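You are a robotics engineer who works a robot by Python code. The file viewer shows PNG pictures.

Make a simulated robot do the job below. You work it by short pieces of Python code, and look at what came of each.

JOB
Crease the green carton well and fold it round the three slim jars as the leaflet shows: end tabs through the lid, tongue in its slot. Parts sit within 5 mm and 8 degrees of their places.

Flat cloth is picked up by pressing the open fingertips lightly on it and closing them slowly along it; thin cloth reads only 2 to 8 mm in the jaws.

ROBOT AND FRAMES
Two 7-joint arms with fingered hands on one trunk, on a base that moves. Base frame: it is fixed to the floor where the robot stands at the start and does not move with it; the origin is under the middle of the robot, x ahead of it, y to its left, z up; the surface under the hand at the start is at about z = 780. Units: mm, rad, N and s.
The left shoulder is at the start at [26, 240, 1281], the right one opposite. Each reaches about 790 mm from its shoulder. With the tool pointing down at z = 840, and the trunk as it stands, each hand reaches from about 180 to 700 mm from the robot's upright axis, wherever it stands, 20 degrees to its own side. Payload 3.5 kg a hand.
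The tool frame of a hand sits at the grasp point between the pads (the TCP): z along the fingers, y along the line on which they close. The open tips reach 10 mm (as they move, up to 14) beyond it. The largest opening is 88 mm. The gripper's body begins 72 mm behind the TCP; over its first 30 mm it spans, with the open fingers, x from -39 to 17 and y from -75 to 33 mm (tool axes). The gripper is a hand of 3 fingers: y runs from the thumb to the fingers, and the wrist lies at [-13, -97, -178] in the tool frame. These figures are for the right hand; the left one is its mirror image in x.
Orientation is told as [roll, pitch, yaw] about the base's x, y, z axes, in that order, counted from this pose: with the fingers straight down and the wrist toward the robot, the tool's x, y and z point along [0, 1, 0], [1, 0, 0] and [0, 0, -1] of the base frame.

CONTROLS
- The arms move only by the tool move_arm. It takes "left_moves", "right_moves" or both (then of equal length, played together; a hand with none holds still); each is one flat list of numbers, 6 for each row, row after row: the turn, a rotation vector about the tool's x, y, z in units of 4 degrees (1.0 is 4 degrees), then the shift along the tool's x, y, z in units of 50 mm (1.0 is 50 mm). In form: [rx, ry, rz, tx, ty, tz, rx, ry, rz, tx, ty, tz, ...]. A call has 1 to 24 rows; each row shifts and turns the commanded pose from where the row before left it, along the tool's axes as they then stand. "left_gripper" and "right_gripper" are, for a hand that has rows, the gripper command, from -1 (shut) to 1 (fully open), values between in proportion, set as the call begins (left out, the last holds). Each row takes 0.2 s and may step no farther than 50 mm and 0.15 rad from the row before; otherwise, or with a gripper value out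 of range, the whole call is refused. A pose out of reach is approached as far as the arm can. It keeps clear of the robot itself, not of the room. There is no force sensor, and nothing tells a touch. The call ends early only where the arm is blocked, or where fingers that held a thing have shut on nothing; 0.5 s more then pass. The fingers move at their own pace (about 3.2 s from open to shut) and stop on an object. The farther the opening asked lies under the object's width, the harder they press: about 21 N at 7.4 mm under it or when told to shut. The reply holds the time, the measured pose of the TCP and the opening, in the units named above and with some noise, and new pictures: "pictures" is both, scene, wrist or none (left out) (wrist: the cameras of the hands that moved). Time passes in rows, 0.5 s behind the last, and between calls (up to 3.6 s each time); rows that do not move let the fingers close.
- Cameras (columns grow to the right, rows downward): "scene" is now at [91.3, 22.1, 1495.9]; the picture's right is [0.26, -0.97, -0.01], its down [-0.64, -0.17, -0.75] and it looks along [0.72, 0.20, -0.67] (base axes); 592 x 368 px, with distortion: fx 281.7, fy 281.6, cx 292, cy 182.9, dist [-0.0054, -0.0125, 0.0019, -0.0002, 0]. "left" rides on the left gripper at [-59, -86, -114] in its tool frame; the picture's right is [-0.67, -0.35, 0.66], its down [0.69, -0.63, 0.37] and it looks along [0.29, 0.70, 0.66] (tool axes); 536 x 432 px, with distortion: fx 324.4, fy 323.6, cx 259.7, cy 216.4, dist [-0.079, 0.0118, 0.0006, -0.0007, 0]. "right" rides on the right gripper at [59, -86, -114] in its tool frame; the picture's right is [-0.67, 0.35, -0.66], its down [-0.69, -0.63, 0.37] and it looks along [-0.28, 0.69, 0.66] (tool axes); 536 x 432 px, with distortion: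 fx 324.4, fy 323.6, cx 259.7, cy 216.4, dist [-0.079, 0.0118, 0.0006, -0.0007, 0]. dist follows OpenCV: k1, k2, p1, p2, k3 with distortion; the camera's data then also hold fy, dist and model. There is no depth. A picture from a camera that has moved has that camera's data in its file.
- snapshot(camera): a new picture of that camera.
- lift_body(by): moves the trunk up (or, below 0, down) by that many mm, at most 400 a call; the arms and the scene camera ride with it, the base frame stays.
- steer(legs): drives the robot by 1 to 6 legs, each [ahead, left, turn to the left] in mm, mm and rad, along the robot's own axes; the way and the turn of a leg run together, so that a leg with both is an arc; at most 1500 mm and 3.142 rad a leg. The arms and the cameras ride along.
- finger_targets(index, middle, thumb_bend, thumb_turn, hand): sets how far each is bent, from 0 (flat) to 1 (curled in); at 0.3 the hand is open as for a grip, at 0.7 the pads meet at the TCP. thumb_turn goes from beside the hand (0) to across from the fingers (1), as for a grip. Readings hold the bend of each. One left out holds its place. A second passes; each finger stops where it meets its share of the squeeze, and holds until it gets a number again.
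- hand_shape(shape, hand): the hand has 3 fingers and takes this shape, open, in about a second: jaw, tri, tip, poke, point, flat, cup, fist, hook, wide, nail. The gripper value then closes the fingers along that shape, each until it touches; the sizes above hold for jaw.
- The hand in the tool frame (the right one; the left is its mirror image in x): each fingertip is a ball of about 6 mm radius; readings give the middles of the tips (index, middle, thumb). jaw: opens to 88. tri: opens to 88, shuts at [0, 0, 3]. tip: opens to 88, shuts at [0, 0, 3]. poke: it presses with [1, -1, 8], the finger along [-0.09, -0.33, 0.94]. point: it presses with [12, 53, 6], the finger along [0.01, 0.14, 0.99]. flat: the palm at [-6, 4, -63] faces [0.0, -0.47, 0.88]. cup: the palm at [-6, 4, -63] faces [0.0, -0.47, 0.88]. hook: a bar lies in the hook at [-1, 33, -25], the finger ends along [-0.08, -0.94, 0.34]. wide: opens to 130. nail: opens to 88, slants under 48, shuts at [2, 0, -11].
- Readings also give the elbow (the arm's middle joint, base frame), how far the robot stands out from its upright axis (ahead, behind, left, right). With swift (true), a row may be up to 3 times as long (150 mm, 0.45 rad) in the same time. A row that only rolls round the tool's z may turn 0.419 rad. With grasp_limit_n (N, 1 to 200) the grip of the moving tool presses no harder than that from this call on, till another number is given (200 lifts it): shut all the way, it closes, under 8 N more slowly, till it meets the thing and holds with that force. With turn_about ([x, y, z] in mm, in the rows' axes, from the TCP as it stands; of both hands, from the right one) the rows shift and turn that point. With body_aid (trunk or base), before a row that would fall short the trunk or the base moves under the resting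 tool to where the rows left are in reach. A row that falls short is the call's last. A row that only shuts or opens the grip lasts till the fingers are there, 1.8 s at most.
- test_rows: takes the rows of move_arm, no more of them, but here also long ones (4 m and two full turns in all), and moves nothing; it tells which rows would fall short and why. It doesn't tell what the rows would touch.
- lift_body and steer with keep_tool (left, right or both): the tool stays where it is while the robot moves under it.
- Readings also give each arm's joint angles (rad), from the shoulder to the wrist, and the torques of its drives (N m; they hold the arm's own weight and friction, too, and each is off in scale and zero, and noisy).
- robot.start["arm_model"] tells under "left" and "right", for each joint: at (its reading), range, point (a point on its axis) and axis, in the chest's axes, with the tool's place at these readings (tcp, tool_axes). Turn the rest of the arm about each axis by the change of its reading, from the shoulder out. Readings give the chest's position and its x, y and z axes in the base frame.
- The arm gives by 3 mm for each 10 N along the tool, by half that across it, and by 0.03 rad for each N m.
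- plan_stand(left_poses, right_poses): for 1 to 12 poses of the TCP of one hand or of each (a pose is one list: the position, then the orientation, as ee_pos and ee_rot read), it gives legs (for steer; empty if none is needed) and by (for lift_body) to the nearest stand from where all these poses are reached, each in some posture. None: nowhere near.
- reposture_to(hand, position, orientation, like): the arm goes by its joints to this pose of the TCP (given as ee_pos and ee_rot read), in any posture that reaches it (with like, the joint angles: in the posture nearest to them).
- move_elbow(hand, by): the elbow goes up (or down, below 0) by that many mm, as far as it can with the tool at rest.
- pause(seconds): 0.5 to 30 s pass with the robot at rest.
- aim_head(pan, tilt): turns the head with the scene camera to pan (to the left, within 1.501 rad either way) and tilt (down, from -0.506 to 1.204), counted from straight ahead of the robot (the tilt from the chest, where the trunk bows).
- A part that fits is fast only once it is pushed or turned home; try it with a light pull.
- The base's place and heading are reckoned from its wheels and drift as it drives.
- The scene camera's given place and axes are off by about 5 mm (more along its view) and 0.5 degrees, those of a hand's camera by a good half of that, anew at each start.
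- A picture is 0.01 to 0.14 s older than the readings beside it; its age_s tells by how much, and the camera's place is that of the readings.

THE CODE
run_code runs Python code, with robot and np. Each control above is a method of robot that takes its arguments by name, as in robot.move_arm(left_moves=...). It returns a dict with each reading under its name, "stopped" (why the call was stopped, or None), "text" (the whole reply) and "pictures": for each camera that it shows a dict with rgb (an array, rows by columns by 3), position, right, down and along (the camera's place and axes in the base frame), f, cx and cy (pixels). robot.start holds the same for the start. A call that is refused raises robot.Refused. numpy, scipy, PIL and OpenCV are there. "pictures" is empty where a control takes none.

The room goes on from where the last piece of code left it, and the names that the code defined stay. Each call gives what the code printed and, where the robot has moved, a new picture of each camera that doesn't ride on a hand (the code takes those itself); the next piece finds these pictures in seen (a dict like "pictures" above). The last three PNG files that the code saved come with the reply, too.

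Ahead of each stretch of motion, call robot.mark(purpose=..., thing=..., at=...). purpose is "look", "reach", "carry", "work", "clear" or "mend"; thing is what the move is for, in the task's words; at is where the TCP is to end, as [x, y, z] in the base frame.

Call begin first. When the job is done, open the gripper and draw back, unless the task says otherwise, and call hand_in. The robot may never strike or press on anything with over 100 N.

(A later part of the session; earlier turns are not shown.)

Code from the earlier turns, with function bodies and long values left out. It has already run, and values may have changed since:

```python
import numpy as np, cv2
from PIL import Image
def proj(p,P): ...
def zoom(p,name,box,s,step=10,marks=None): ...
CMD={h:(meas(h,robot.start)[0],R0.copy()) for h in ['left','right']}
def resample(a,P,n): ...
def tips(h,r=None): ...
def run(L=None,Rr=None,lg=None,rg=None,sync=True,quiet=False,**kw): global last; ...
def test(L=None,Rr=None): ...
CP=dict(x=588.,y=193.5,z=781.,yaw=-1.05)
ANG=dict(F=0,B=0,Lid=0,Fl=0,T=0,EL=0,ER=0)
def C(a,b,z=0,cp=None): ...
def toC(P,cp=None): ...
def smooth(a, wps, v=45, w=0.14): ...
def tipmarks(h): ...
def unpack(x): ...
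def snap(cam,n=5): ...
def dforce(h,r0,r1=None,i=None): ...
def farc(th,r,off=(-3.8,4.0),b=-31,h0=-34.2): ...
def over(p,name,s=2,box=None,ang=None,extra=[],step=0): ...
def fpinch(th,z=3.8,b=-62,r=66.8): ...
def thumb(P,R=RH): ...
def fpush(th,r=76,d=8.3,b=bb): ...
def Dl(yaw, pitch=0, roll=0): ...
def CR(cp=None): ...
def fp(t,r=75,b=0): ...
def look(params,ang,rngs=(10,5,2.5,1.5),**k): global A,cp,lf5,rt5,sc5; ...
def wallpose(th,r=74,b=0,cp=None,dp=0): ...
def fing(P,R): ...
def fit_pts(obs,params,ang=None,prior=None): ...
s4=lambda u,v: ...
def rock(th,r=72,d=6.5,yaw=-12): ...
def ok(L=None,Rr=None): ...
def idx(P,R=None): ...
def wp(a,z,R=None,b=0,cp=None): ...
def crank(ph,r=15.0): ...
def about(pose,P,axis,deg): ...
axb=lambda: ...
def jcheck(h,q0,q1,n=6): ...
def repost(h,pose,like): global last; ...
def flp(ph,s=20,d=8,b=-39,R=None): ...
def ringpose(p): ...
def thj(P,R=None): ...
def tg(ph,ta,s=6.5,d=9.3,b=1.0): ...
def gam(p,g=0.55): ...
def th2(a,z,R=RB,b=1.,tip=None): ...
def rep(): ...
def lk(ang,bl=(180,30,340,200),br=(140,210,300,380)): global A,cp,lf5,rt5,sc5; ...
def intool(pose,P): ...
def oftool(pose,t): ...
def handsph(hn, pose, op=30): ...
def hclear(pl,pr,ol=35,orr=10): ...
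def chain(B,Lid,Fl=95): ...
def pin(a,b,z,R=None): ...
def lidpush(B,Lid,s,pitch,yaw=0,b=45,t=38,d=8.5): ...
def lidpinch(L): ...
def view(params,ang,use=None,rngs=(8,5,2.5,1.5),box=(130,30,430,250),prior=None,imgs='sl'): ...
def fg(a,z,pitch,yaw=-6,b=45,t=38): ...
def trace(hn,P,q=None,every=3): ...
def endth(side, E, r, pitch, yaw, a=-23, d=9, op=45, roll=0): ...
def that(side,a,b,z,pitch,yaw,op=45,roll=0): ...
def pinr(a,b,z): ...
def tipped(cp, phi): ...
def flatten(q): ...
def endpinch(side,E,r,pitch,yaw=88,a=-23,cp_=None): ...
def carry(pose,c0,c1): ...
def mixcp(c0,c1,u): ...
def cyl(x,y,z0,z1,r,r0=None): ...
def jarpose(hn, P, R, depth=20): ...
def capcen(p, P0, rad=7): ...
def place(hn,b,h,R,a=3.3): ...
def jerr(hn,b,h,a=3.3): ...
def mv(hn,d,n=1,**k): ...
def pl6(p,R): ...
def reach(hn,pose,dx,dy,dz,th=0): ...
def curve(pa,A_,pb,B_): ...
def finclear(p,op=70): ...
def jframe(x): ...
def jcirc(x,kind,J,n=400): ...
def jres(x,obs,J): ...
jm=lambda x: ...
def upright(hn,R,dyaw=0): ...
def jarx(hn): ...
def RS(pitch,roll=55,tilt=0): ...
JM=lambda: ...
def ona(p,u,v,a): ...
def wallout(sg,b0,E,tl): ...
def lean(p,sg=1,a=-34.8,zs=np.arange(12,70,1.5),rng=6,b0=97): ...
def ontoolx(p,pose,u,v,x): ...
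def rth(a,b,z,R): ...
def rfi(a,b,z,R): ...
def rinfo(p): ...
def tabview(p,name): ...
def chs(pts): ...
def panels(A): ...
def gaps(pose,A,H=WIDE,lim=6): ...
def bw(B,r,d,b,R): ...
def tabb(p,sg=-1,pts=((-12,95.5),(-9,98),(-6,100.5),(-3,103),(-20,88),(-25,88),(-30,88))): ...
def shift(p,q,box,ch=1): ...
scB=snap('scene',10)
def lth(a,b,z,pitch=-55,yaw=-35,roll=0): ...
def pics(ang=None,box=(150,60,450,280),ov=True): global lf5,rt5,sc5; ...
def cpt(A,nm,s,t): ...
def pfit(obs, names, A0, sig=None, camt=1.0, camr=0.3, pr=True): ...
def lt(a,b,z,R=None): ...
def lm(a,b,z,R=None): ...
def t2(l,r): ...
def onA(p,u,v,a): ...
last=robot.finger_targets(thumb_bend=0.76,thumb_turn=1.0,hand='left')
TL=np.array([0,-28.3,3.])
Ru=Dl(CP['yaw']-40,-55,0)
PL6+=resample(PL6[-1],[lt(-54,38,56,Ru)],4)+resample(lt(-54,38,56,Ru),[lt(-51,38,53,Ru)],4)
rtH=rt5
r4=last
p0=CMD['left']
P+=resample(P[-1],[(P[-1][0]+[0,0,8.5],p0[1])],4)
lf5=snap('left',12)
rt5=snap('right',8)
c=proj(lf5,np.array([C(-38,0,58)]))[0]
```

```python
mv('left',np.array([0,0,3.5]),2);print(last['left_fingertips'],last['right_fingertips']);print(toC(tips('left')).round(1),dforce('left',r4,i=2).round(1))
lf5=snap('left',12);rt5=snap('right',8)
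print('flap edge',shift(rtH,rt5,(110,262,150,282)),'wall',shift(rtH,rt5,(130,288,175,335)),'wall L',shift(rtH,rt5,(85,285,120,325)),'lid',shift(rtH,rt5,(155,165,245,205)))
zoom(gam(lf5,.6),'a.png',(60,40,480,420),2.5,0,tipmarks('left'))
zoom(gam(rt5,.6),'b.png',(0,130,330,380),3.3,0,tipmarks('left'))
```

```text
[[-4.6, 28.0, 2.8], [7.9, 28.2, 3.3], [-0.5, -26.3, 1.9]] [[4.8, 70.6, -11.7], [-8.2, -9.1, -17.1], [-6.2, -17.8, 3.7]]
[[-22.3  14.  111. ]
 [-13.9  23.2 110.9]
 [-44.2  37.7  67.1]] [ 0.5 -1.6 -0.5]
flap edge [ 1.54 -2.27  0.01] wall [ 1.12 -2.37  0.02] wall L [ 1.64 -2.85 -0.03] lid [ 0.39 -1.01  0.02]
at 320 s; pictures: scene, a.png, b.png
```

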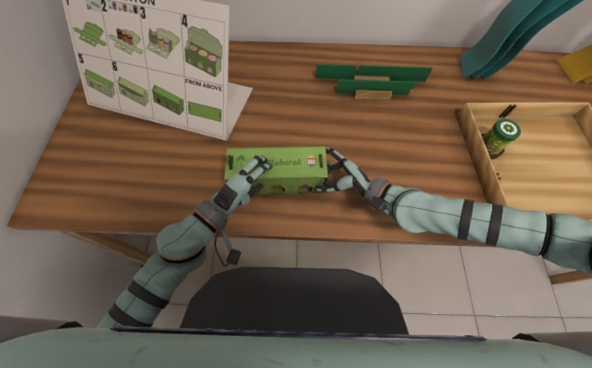

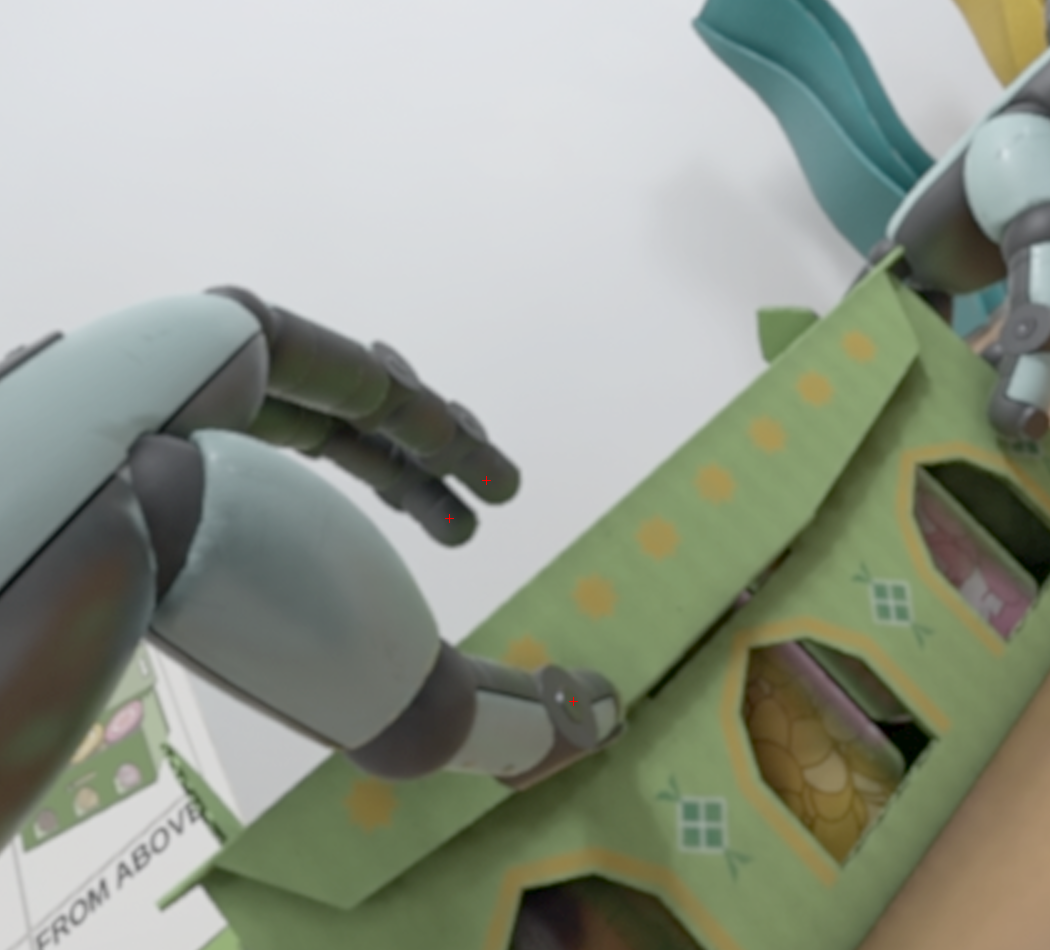

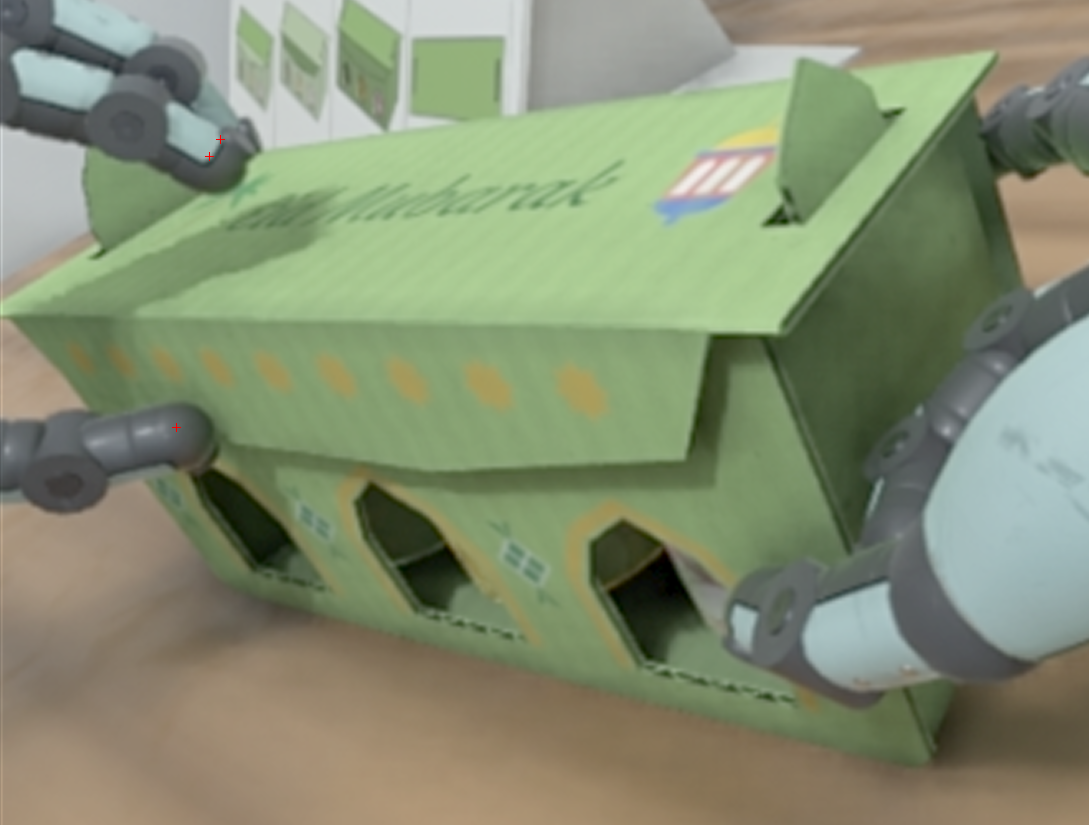

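```python
RE=(C(10,-215,105),RS(2,55,0));LE=lt(-85,150,165,Dl(CP['yaw']-45,-38,0))
robot.mark(purpose='clear',thing='green carton',at=list(map(float,RE[0])))
rtI=rt5
last=robot.finger_targets(thumb_bend=0.3,hand='right');print(last['stopped'],last['right_fingertips'],last['right_bend']);print(toC(tips('right')).round(1))
rt5=snap('right',8)
print('flap edge',shift(rtI,rt5,(110,262,150,282)),'wall',shift(rtI,rt5,(130,288,175,335)),'lid',shift(rtI,rt5,(155,165,245,205)))
zoom(gam(rt5,.6),'b.png',(0,130,330,410),3.3,0,None)
PR9=smooth(CMD['right'],[(CMD['right'][0]+CR()@np.array([4,-22,1]),CMD['right'][1]),RE],v=22)
PL9=smooth(CMD['left'],[(CMD['left'][0]+CR()@np.array([-14,6,10]),CMD['left'][1]),lt(-75,75,115,Dl(CP['yaw']-42,-48,0)),LE],v=26)
for p in PL9: print(toC(oftool(p,TL)).round(),toC(oftool(p,[9,40,3])).round(),oftool(p,[-59,-86,-114]).round(),oftool(p,[13,-97,-178]).round())
trace('left',PL9,every=2);trace('right',PR9,every=2);test(L=PL9);test(Rr=PR9);print(oftool(RE,[-13,-97,-178]))
```

```text
None [[4.8, 70.6, -11.7], [-8.2, -9.1, -17.1], [-8.2, -26.0, 5.5]] [0.12, 0.82, 0.34, 1.0]
[[  44.3  -93.9   66.8]
 [ -33.7 -106.8   49.5]
 [ -50.2  -86.8   38.2]]
flap edge [-0.25  0.07  0.01] wall [-0.32  0.08  0.01] lid [-0.36  0.13  0.01]
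[-61.  48.  80.] [-24.  29. 135.] [343. 314. 883.] [341. 406. 912.]
[-70.  64. 101.] [-31.  42. 154.] [335. 330. 912.] [336. 421. 945.]
[-76.  82. 121.] [-35.  57. 170.] [331. 349. 939.] [334. 439. 975.]
[-80. 103. 138.] [-38.  76. 185.] [327. 371. 963.] [ 334.  460. 1001.]
[-83. 126. 152.] [-40.  97. 197.] [326. 394. 984.] [ 335.  481. 1025.]
[-84. 150. 164.] [-40. 119. 206.] [ 326.  418. 1002.] [ 339.  504. 1045.]
0 [-0.25  0.46 -0.53  2.1  -1.11  0.06  1.31] 0.0 0.13
2 [-0.09  0.9  -0.69  2.34 -0.66 -0.34  1.36] 0.0 0.2
4 [-0.06  1.2  -0.63  2.48 -0.44 -0.4   1.43] 0.0 0.15
5 [-0.22  1.18 -0.37  2.49  0.18 -0.3   0.82] 0.8 0.62
0 [ 0.61  0.94 -1.37  1.78  1.41  0.35  0.51] 0.0 0.22
2 [ 0.68  1.06 -1.4   1.81  1.39  0.3   0.63] 0.0 0.06
4 [ 0.78  1.18 -1.45  1.85  1.36  0.24  0.79] 0.0 0.08
6 [ 0.95  1.29 -1.58  1.89  1.26  0.21  1.01] 0.0 0.12
every row is in reach
left fingertips at the last pose, as now bent (base frame): [[481.0, 349.0, 980.0], [490.0, 360.0, 980.0], [451.0, 383.0, 945.0]]
every row is in reach
right fingertips at the last pose, as now bent (base frame): [[636.0, 22.0, 896.0], [557.0, 4.0, 890.0], [539.0, 21.0, 878.0]]
[ 482.56 -137.15  979.13]
at 321 s; pictures: scene, b.png
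```

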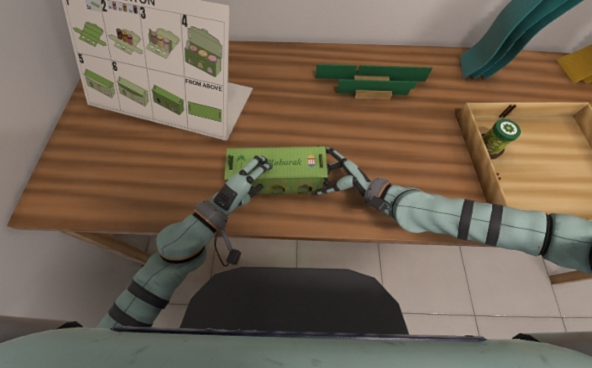

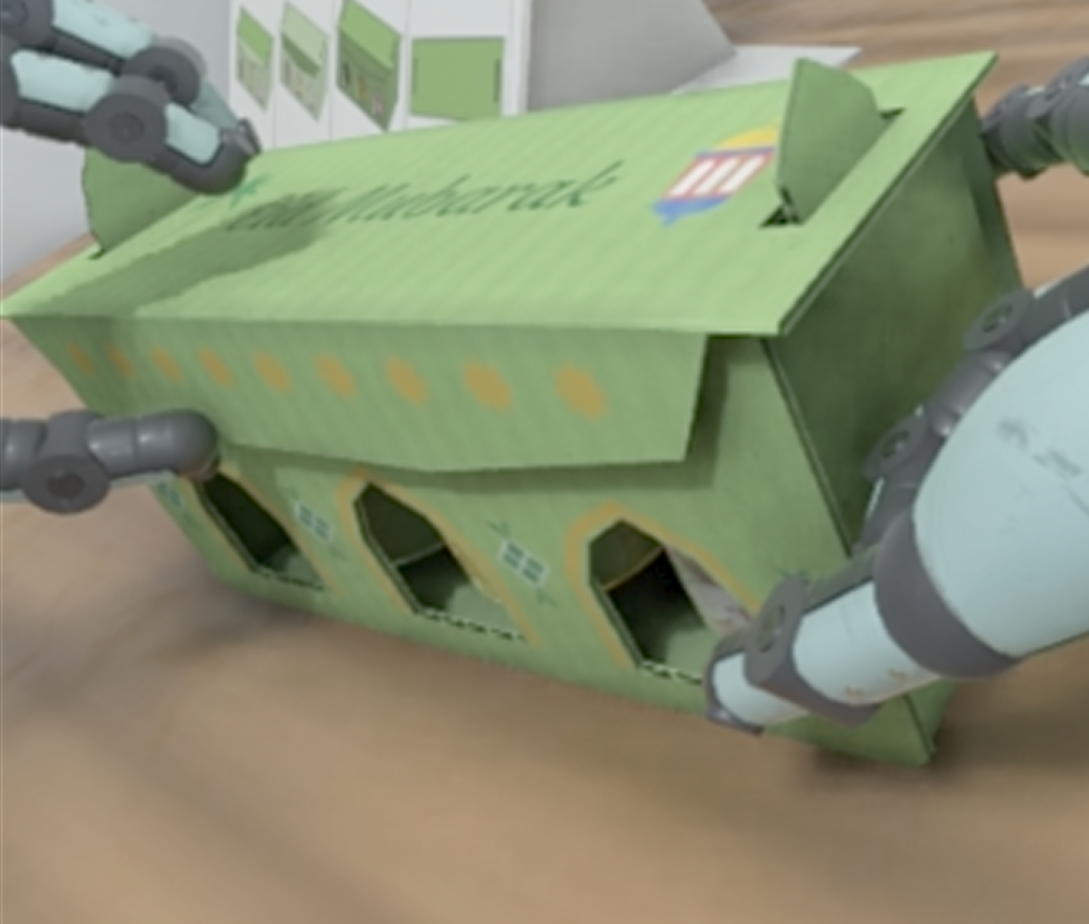

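```python
LE=lt(-85,155,140,Dl(CP['yaw']-52,-44,0));RE=(C(10,-225,100),RS(2,57,0))
PR9=smooth(CMD['right'],[(CMD['right'][0]+CR()@np.array([3,-22,1]),CMD['right'][1]),RE],v=20)
PL9=smooth(CMD['left'],[(CMD['left'][0]+CR()@np.array([-14,6,8]),CMD['left'][1]),lt(-75,75,105,Dl(CP['yaw']-43,-50,0)),LE],v=20)
n=max(len(PL9),len(PR9));PL9=resample(CMD['left'],PL9,n);PR9=resample(CMD['right'],PR9,n);ok(PL9,PR9)
robot.mark(purpose='clear',thing='green carton',at=list(map(float,RE[0])))
run(L=PL9[:3],Rr=PR9[:3],lg=1,grasp_limit_n=200,quiet=True)
run(L=PL9[3:],Rr=PR9[3:],rg=1)
print(toC(tips('left')).round(),toC(tips('right')).round())
pics(ov=False,box=(190,100,370,235))
```

```text
left pos [461.7 374.3 941.3] err [-2.96 -0.27 -0.59] rpy [ -0.2 -43.8 -48.8] rerr 0.27 open 81.0 
   q [-0.295, 1.105, -0.333, 2.344, -0.866, 0.113, 1.557] tau [2.54, 6.97, 2.59, 2.95, 0.16, -0.07, 0.01] elbow [125.9, 706.5, 1070.9]
right pos [564.7  14.1 882.4] err [-1.09  0.89  1.6 ] rpy [56.8  1.   4.6] rerr 0.22 open 129.7 
   q [0.969, 1.297, -1.635, 1.861, 1.075, 0.3, 1.166] tau [9.21, 6.61, 4.54, 1.14, -0.02, 0.5, -0.01] elbow [334.0, -299.2, 1170.8]
[[-56. 109. 192.]
 [-44. 117. 193.]
 [-98. 170. 124.]] [[  80. -229.  111.]
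 [  81. -236.  100.]
 [ -62. -237.  109.]]
at 324 s; pictures: scene, a.png, b.png, c.png
```

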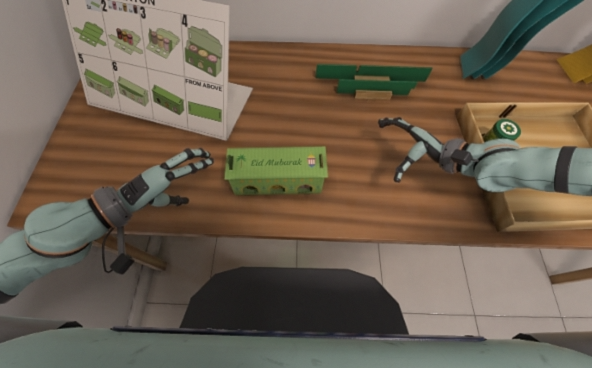

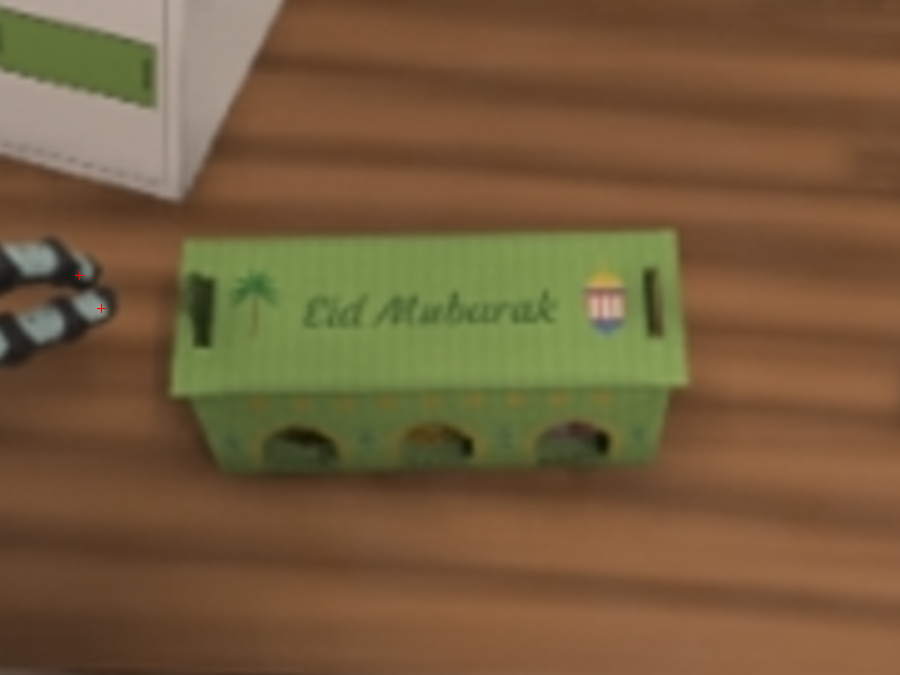

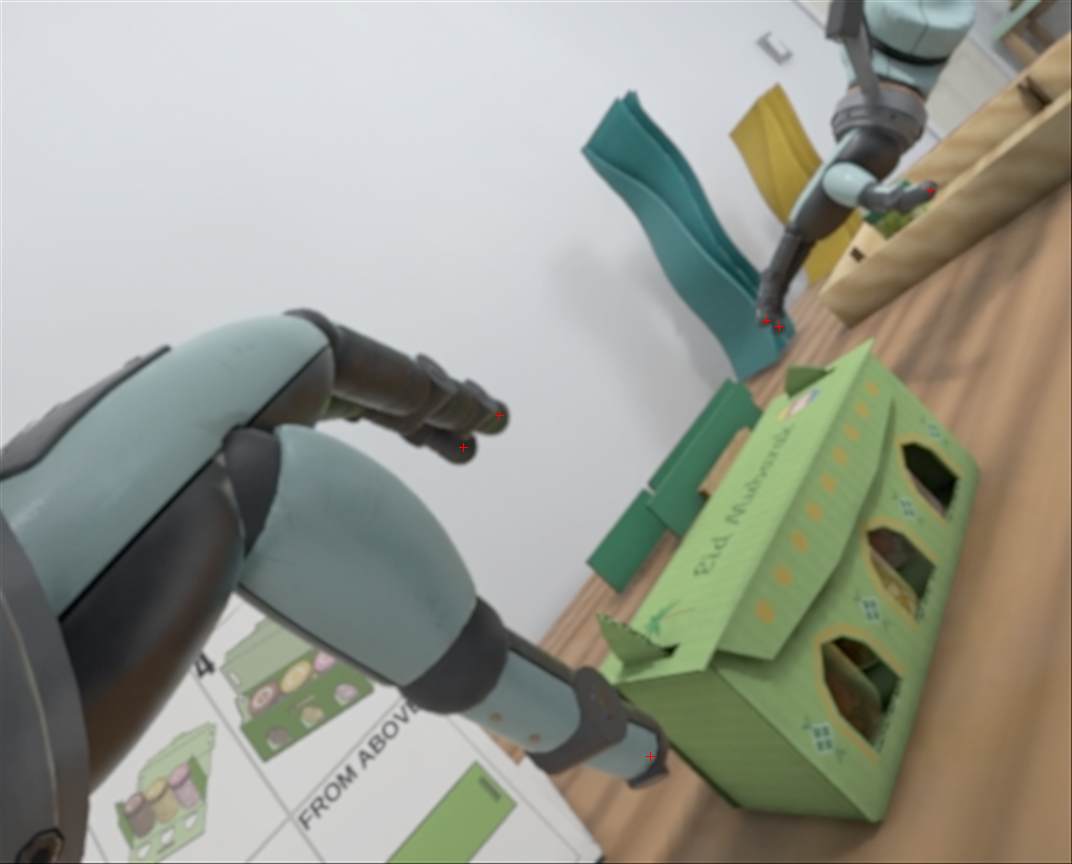

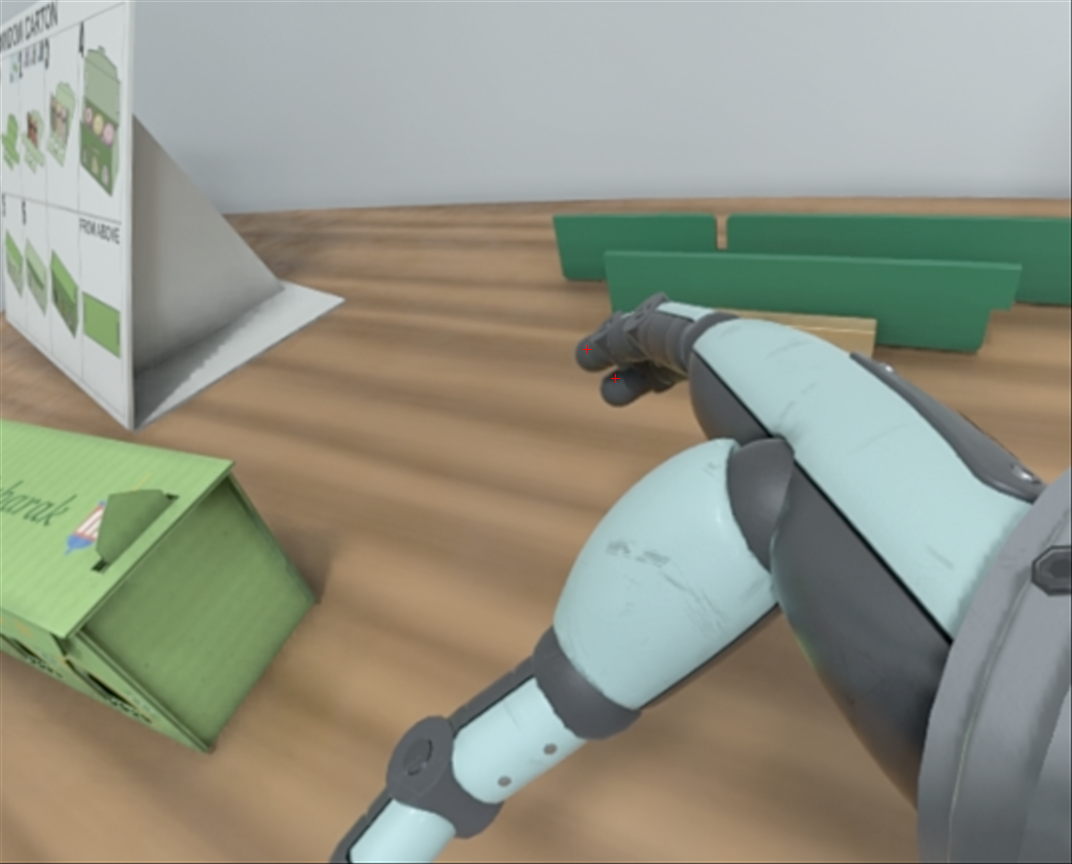

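```python
lf5=snap('left',15);rt5=snap('right',15);sc5=snap('scene',15)
oR=[('Lid',74.6,-108,32.5,318.5),('Lid',0,-108,117,231),('F',0,-101.4,105,376.5),('B',0,-101.4,159,301)]
oL=[('Lid',74.6,108,307.5,340.5),('Lid',74.6,-108,436.5,170),('F',0,101.4,440,411),('F',0,-101.4,489.5,234),('EL',114,0,299.5,308),('ER',106,0,394.5,183.5),('Fl',20,86,386,330)]
oS=[('Lid',74.6,108,190+170/5,100+395/5),('Lid',74.6,-108,190+689/5,100+385/5),('Lid',0,108,190+184/5,100+240/5),('Lid',0,-108,190+677/5,100+230/5),('F',0,101.4,190+219/5,100+473/5),('F',0,-101.4,190+652/5,100+465/5)]
A,cp=pfit([(rt5,oR),(lf5,oL),(sc5,oS)],['x','y','yaw','B','Lid','Fl','F','ER','EL'],dict(ANG,B=90,Lid=90,Fl=88,F=90,EL=90,ER=90))
CP.update(cp);ANG.update(A)
J=[np.array([C(a+26*np.cos(t),b+26*np.sin(t),2) for t in np.linspace(0,2*np.pi,40)]) for a,b in ((3.4,60.4),(2.3,2.9),(3.5,-61.8))]
Image.fromarray(np.vstack([zoom(gam(sc5,.55),None,(222,170,332,200),10,0,m) for m in (None,J)])).save('a.png')
over(gam(lf5,.6),'b.png',4,(285,160,505,425))
```

```text
{'x': (547.03, 1.25), 'y': (242.11, 1.14), 'yaw': (-0.42, 0.29), 'B': (87.48, 0.41), 'Lid': (89.46, 0.65), 'Fl': (56.33, 4.77), 'F': (90.0, 20.0), 'ER': (92.73, 1.06), 'EL': (91.99, 0.5)} 
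res [[-1.3, -5.3], [1.8, 0.3], [-0.9, 2.8], [0.3, 2.6], [25.0, -1.3], [-4.8, -2.3], [-8.5, 8.9], [3.0, -0.8], [-2.7, -2.1], [-1.8, -1.0], [-10.6, -2.3], [-1.1, -3.0], [-0.6, -0.5], [0.6, -1.0], [0.0, 1.4], [0.6, 0.2], [-0.0, 2.3]] 
cam [ 0.7  0.3  2.2  0.5  1.1 -0.5 -1.3 -0.9 -2.4  0.2 -0.1  0.   0.4  0.3  0.3  0.5 -0.3 -0.4]
at 328 s; pictures: a.png, b.png
```

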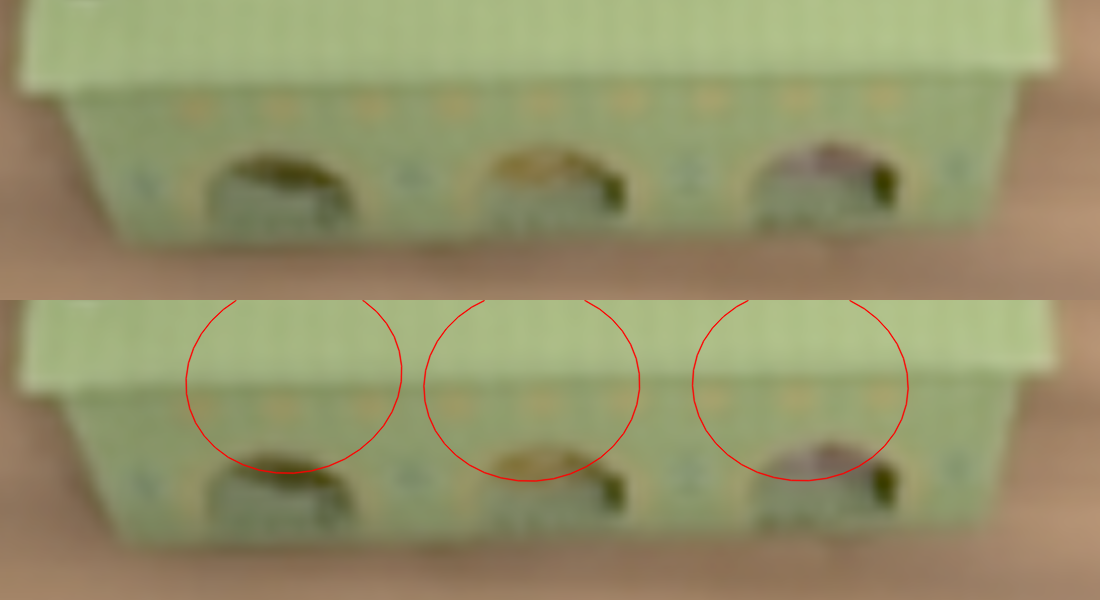

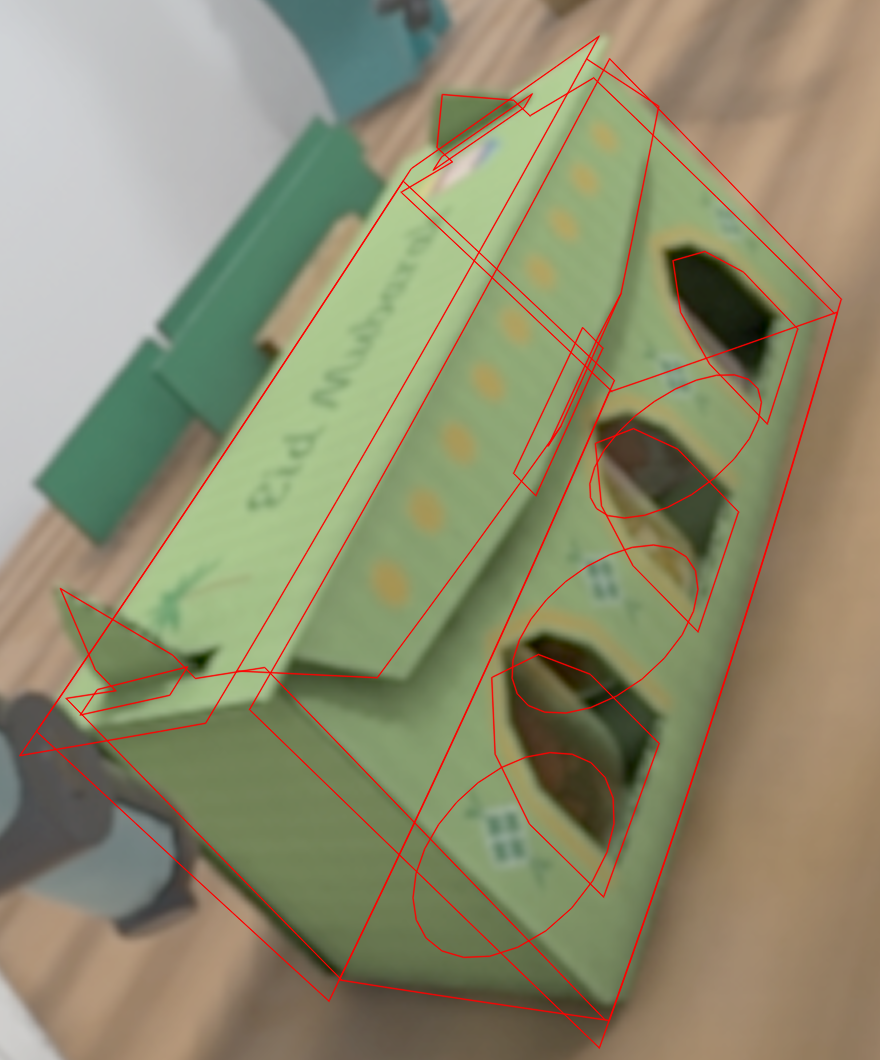

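```python
oL=[('Lid',74.6,108,352.7,335.3),('Lid',74.6,-108,436.5,169),('F',0,101.4,440,411.5),('F',0,-101.4,490,234),('EL',114,0,299,307.5),('ER',106,0,394.5,183.5),('Fl',20,86,386,330),('F',87,101.4,357,329)]
A,cp=pfit([(rt5,oR),(lf5,oL),(sc5,oS)],['x','y','yaw','B','Lid','Fl','F','ER','EL'],dict(ANG,B=90,Lid=90,Fl=88,F=90,EL=90,ER=90))
CP.update(cp);ANG.update(A)
J=[np.array([C(a+26*np.cos(t),b+26*np.sin(t),2) for t in np.linspace(0,2*np.pi,40)]) for a,b in ((3.4,60.4),(2.3,2.9),(3.5,-61.8))]
Image.fromarray(np.vstack([zoom(gam(sc5,.55),None,(222,170,332,200),10,0,m) for m in (None,J)])).save('a.png')
over(gam(lf5,.6),'b.png',4,(285,160,505,425));zoom(gam(rt5,.6),'c.png',(0,200,175,390),5,0,None)
```

```text
{'x': (547.72, 1.25), 'y': (237.26, 1.13), 'yaw': (1.92, 0.28), 'B': (90.92, 0.4), 'Lid': (89.2, 0.62), 'Fl': (89.48, 3.31), 'F': (87.72, 0.78), 'ER': (91.93, 1.15), 'EL': (88.57, 0.49)} 
res [[0.1, -0.4], [-0.2, -0.1], [0.2, 0.4], [0.4, -0.1], [-0.5, 0.2], [1.2, 0.1], [-0.1, 1.6], [0.0, -1.1], [0.7, 0.5], [-1.3, -0.7], [-0.0, -0.1], [-0.1, -0.8], [-0.3, -0.2], [0.1, -0.3], [-0.3, 0.4], [-0.3, 0.6], [0.8, -0.2], [0.3, -0.4]] 
cam [ 0.6 -0.4 -0.  -0.2 -0.1 -0.2 -0.7  0.8  0.1 -0.   0.1 -0.2  0.1 -0.1 -0.  -0.1 -0.1 -0. ]
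at 328 s; pictures: a.png, b.png, c.png
```

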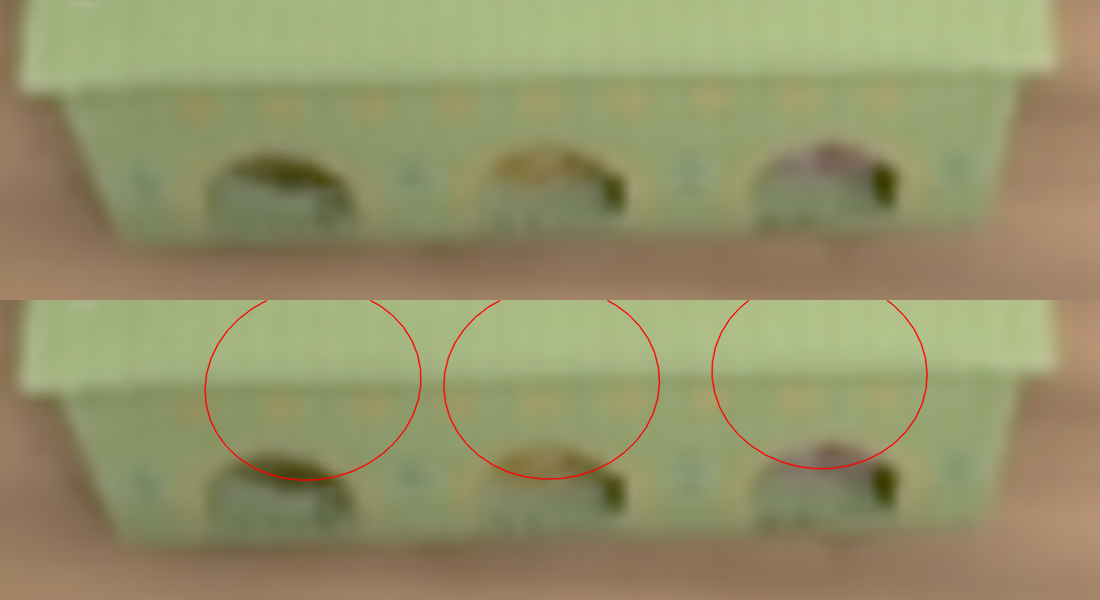

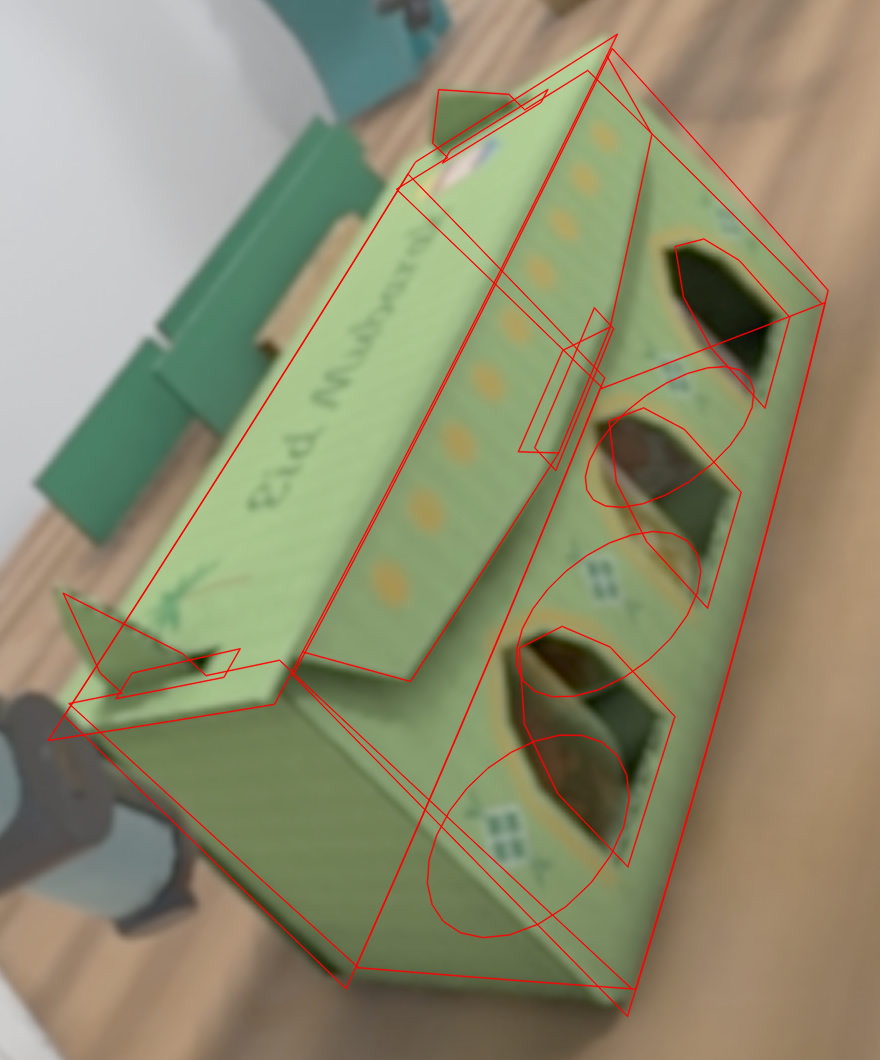

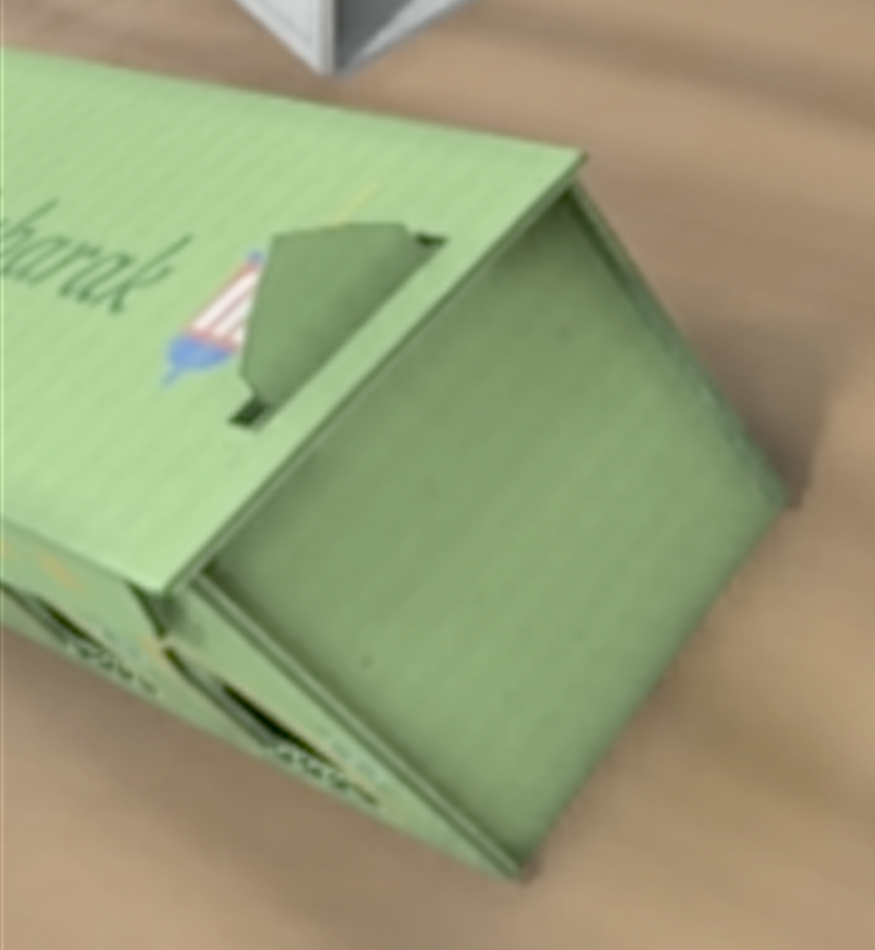

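```python
print('leaflet',shift(scB,sc5,(185,80,245,138)),'dividers',shift(scB,sc5,(320,62,430,102)));print(last['left_opening'],last['right_opening'])
```

```text
leaflet [-0.    0.12 -0.01] dividers [-0.12  0.17  0.  ]
81.0 129.7
at 328 s; pictures: none, as the robot has not moved
```

Request:
hand_in()

```text
Handed in.
```

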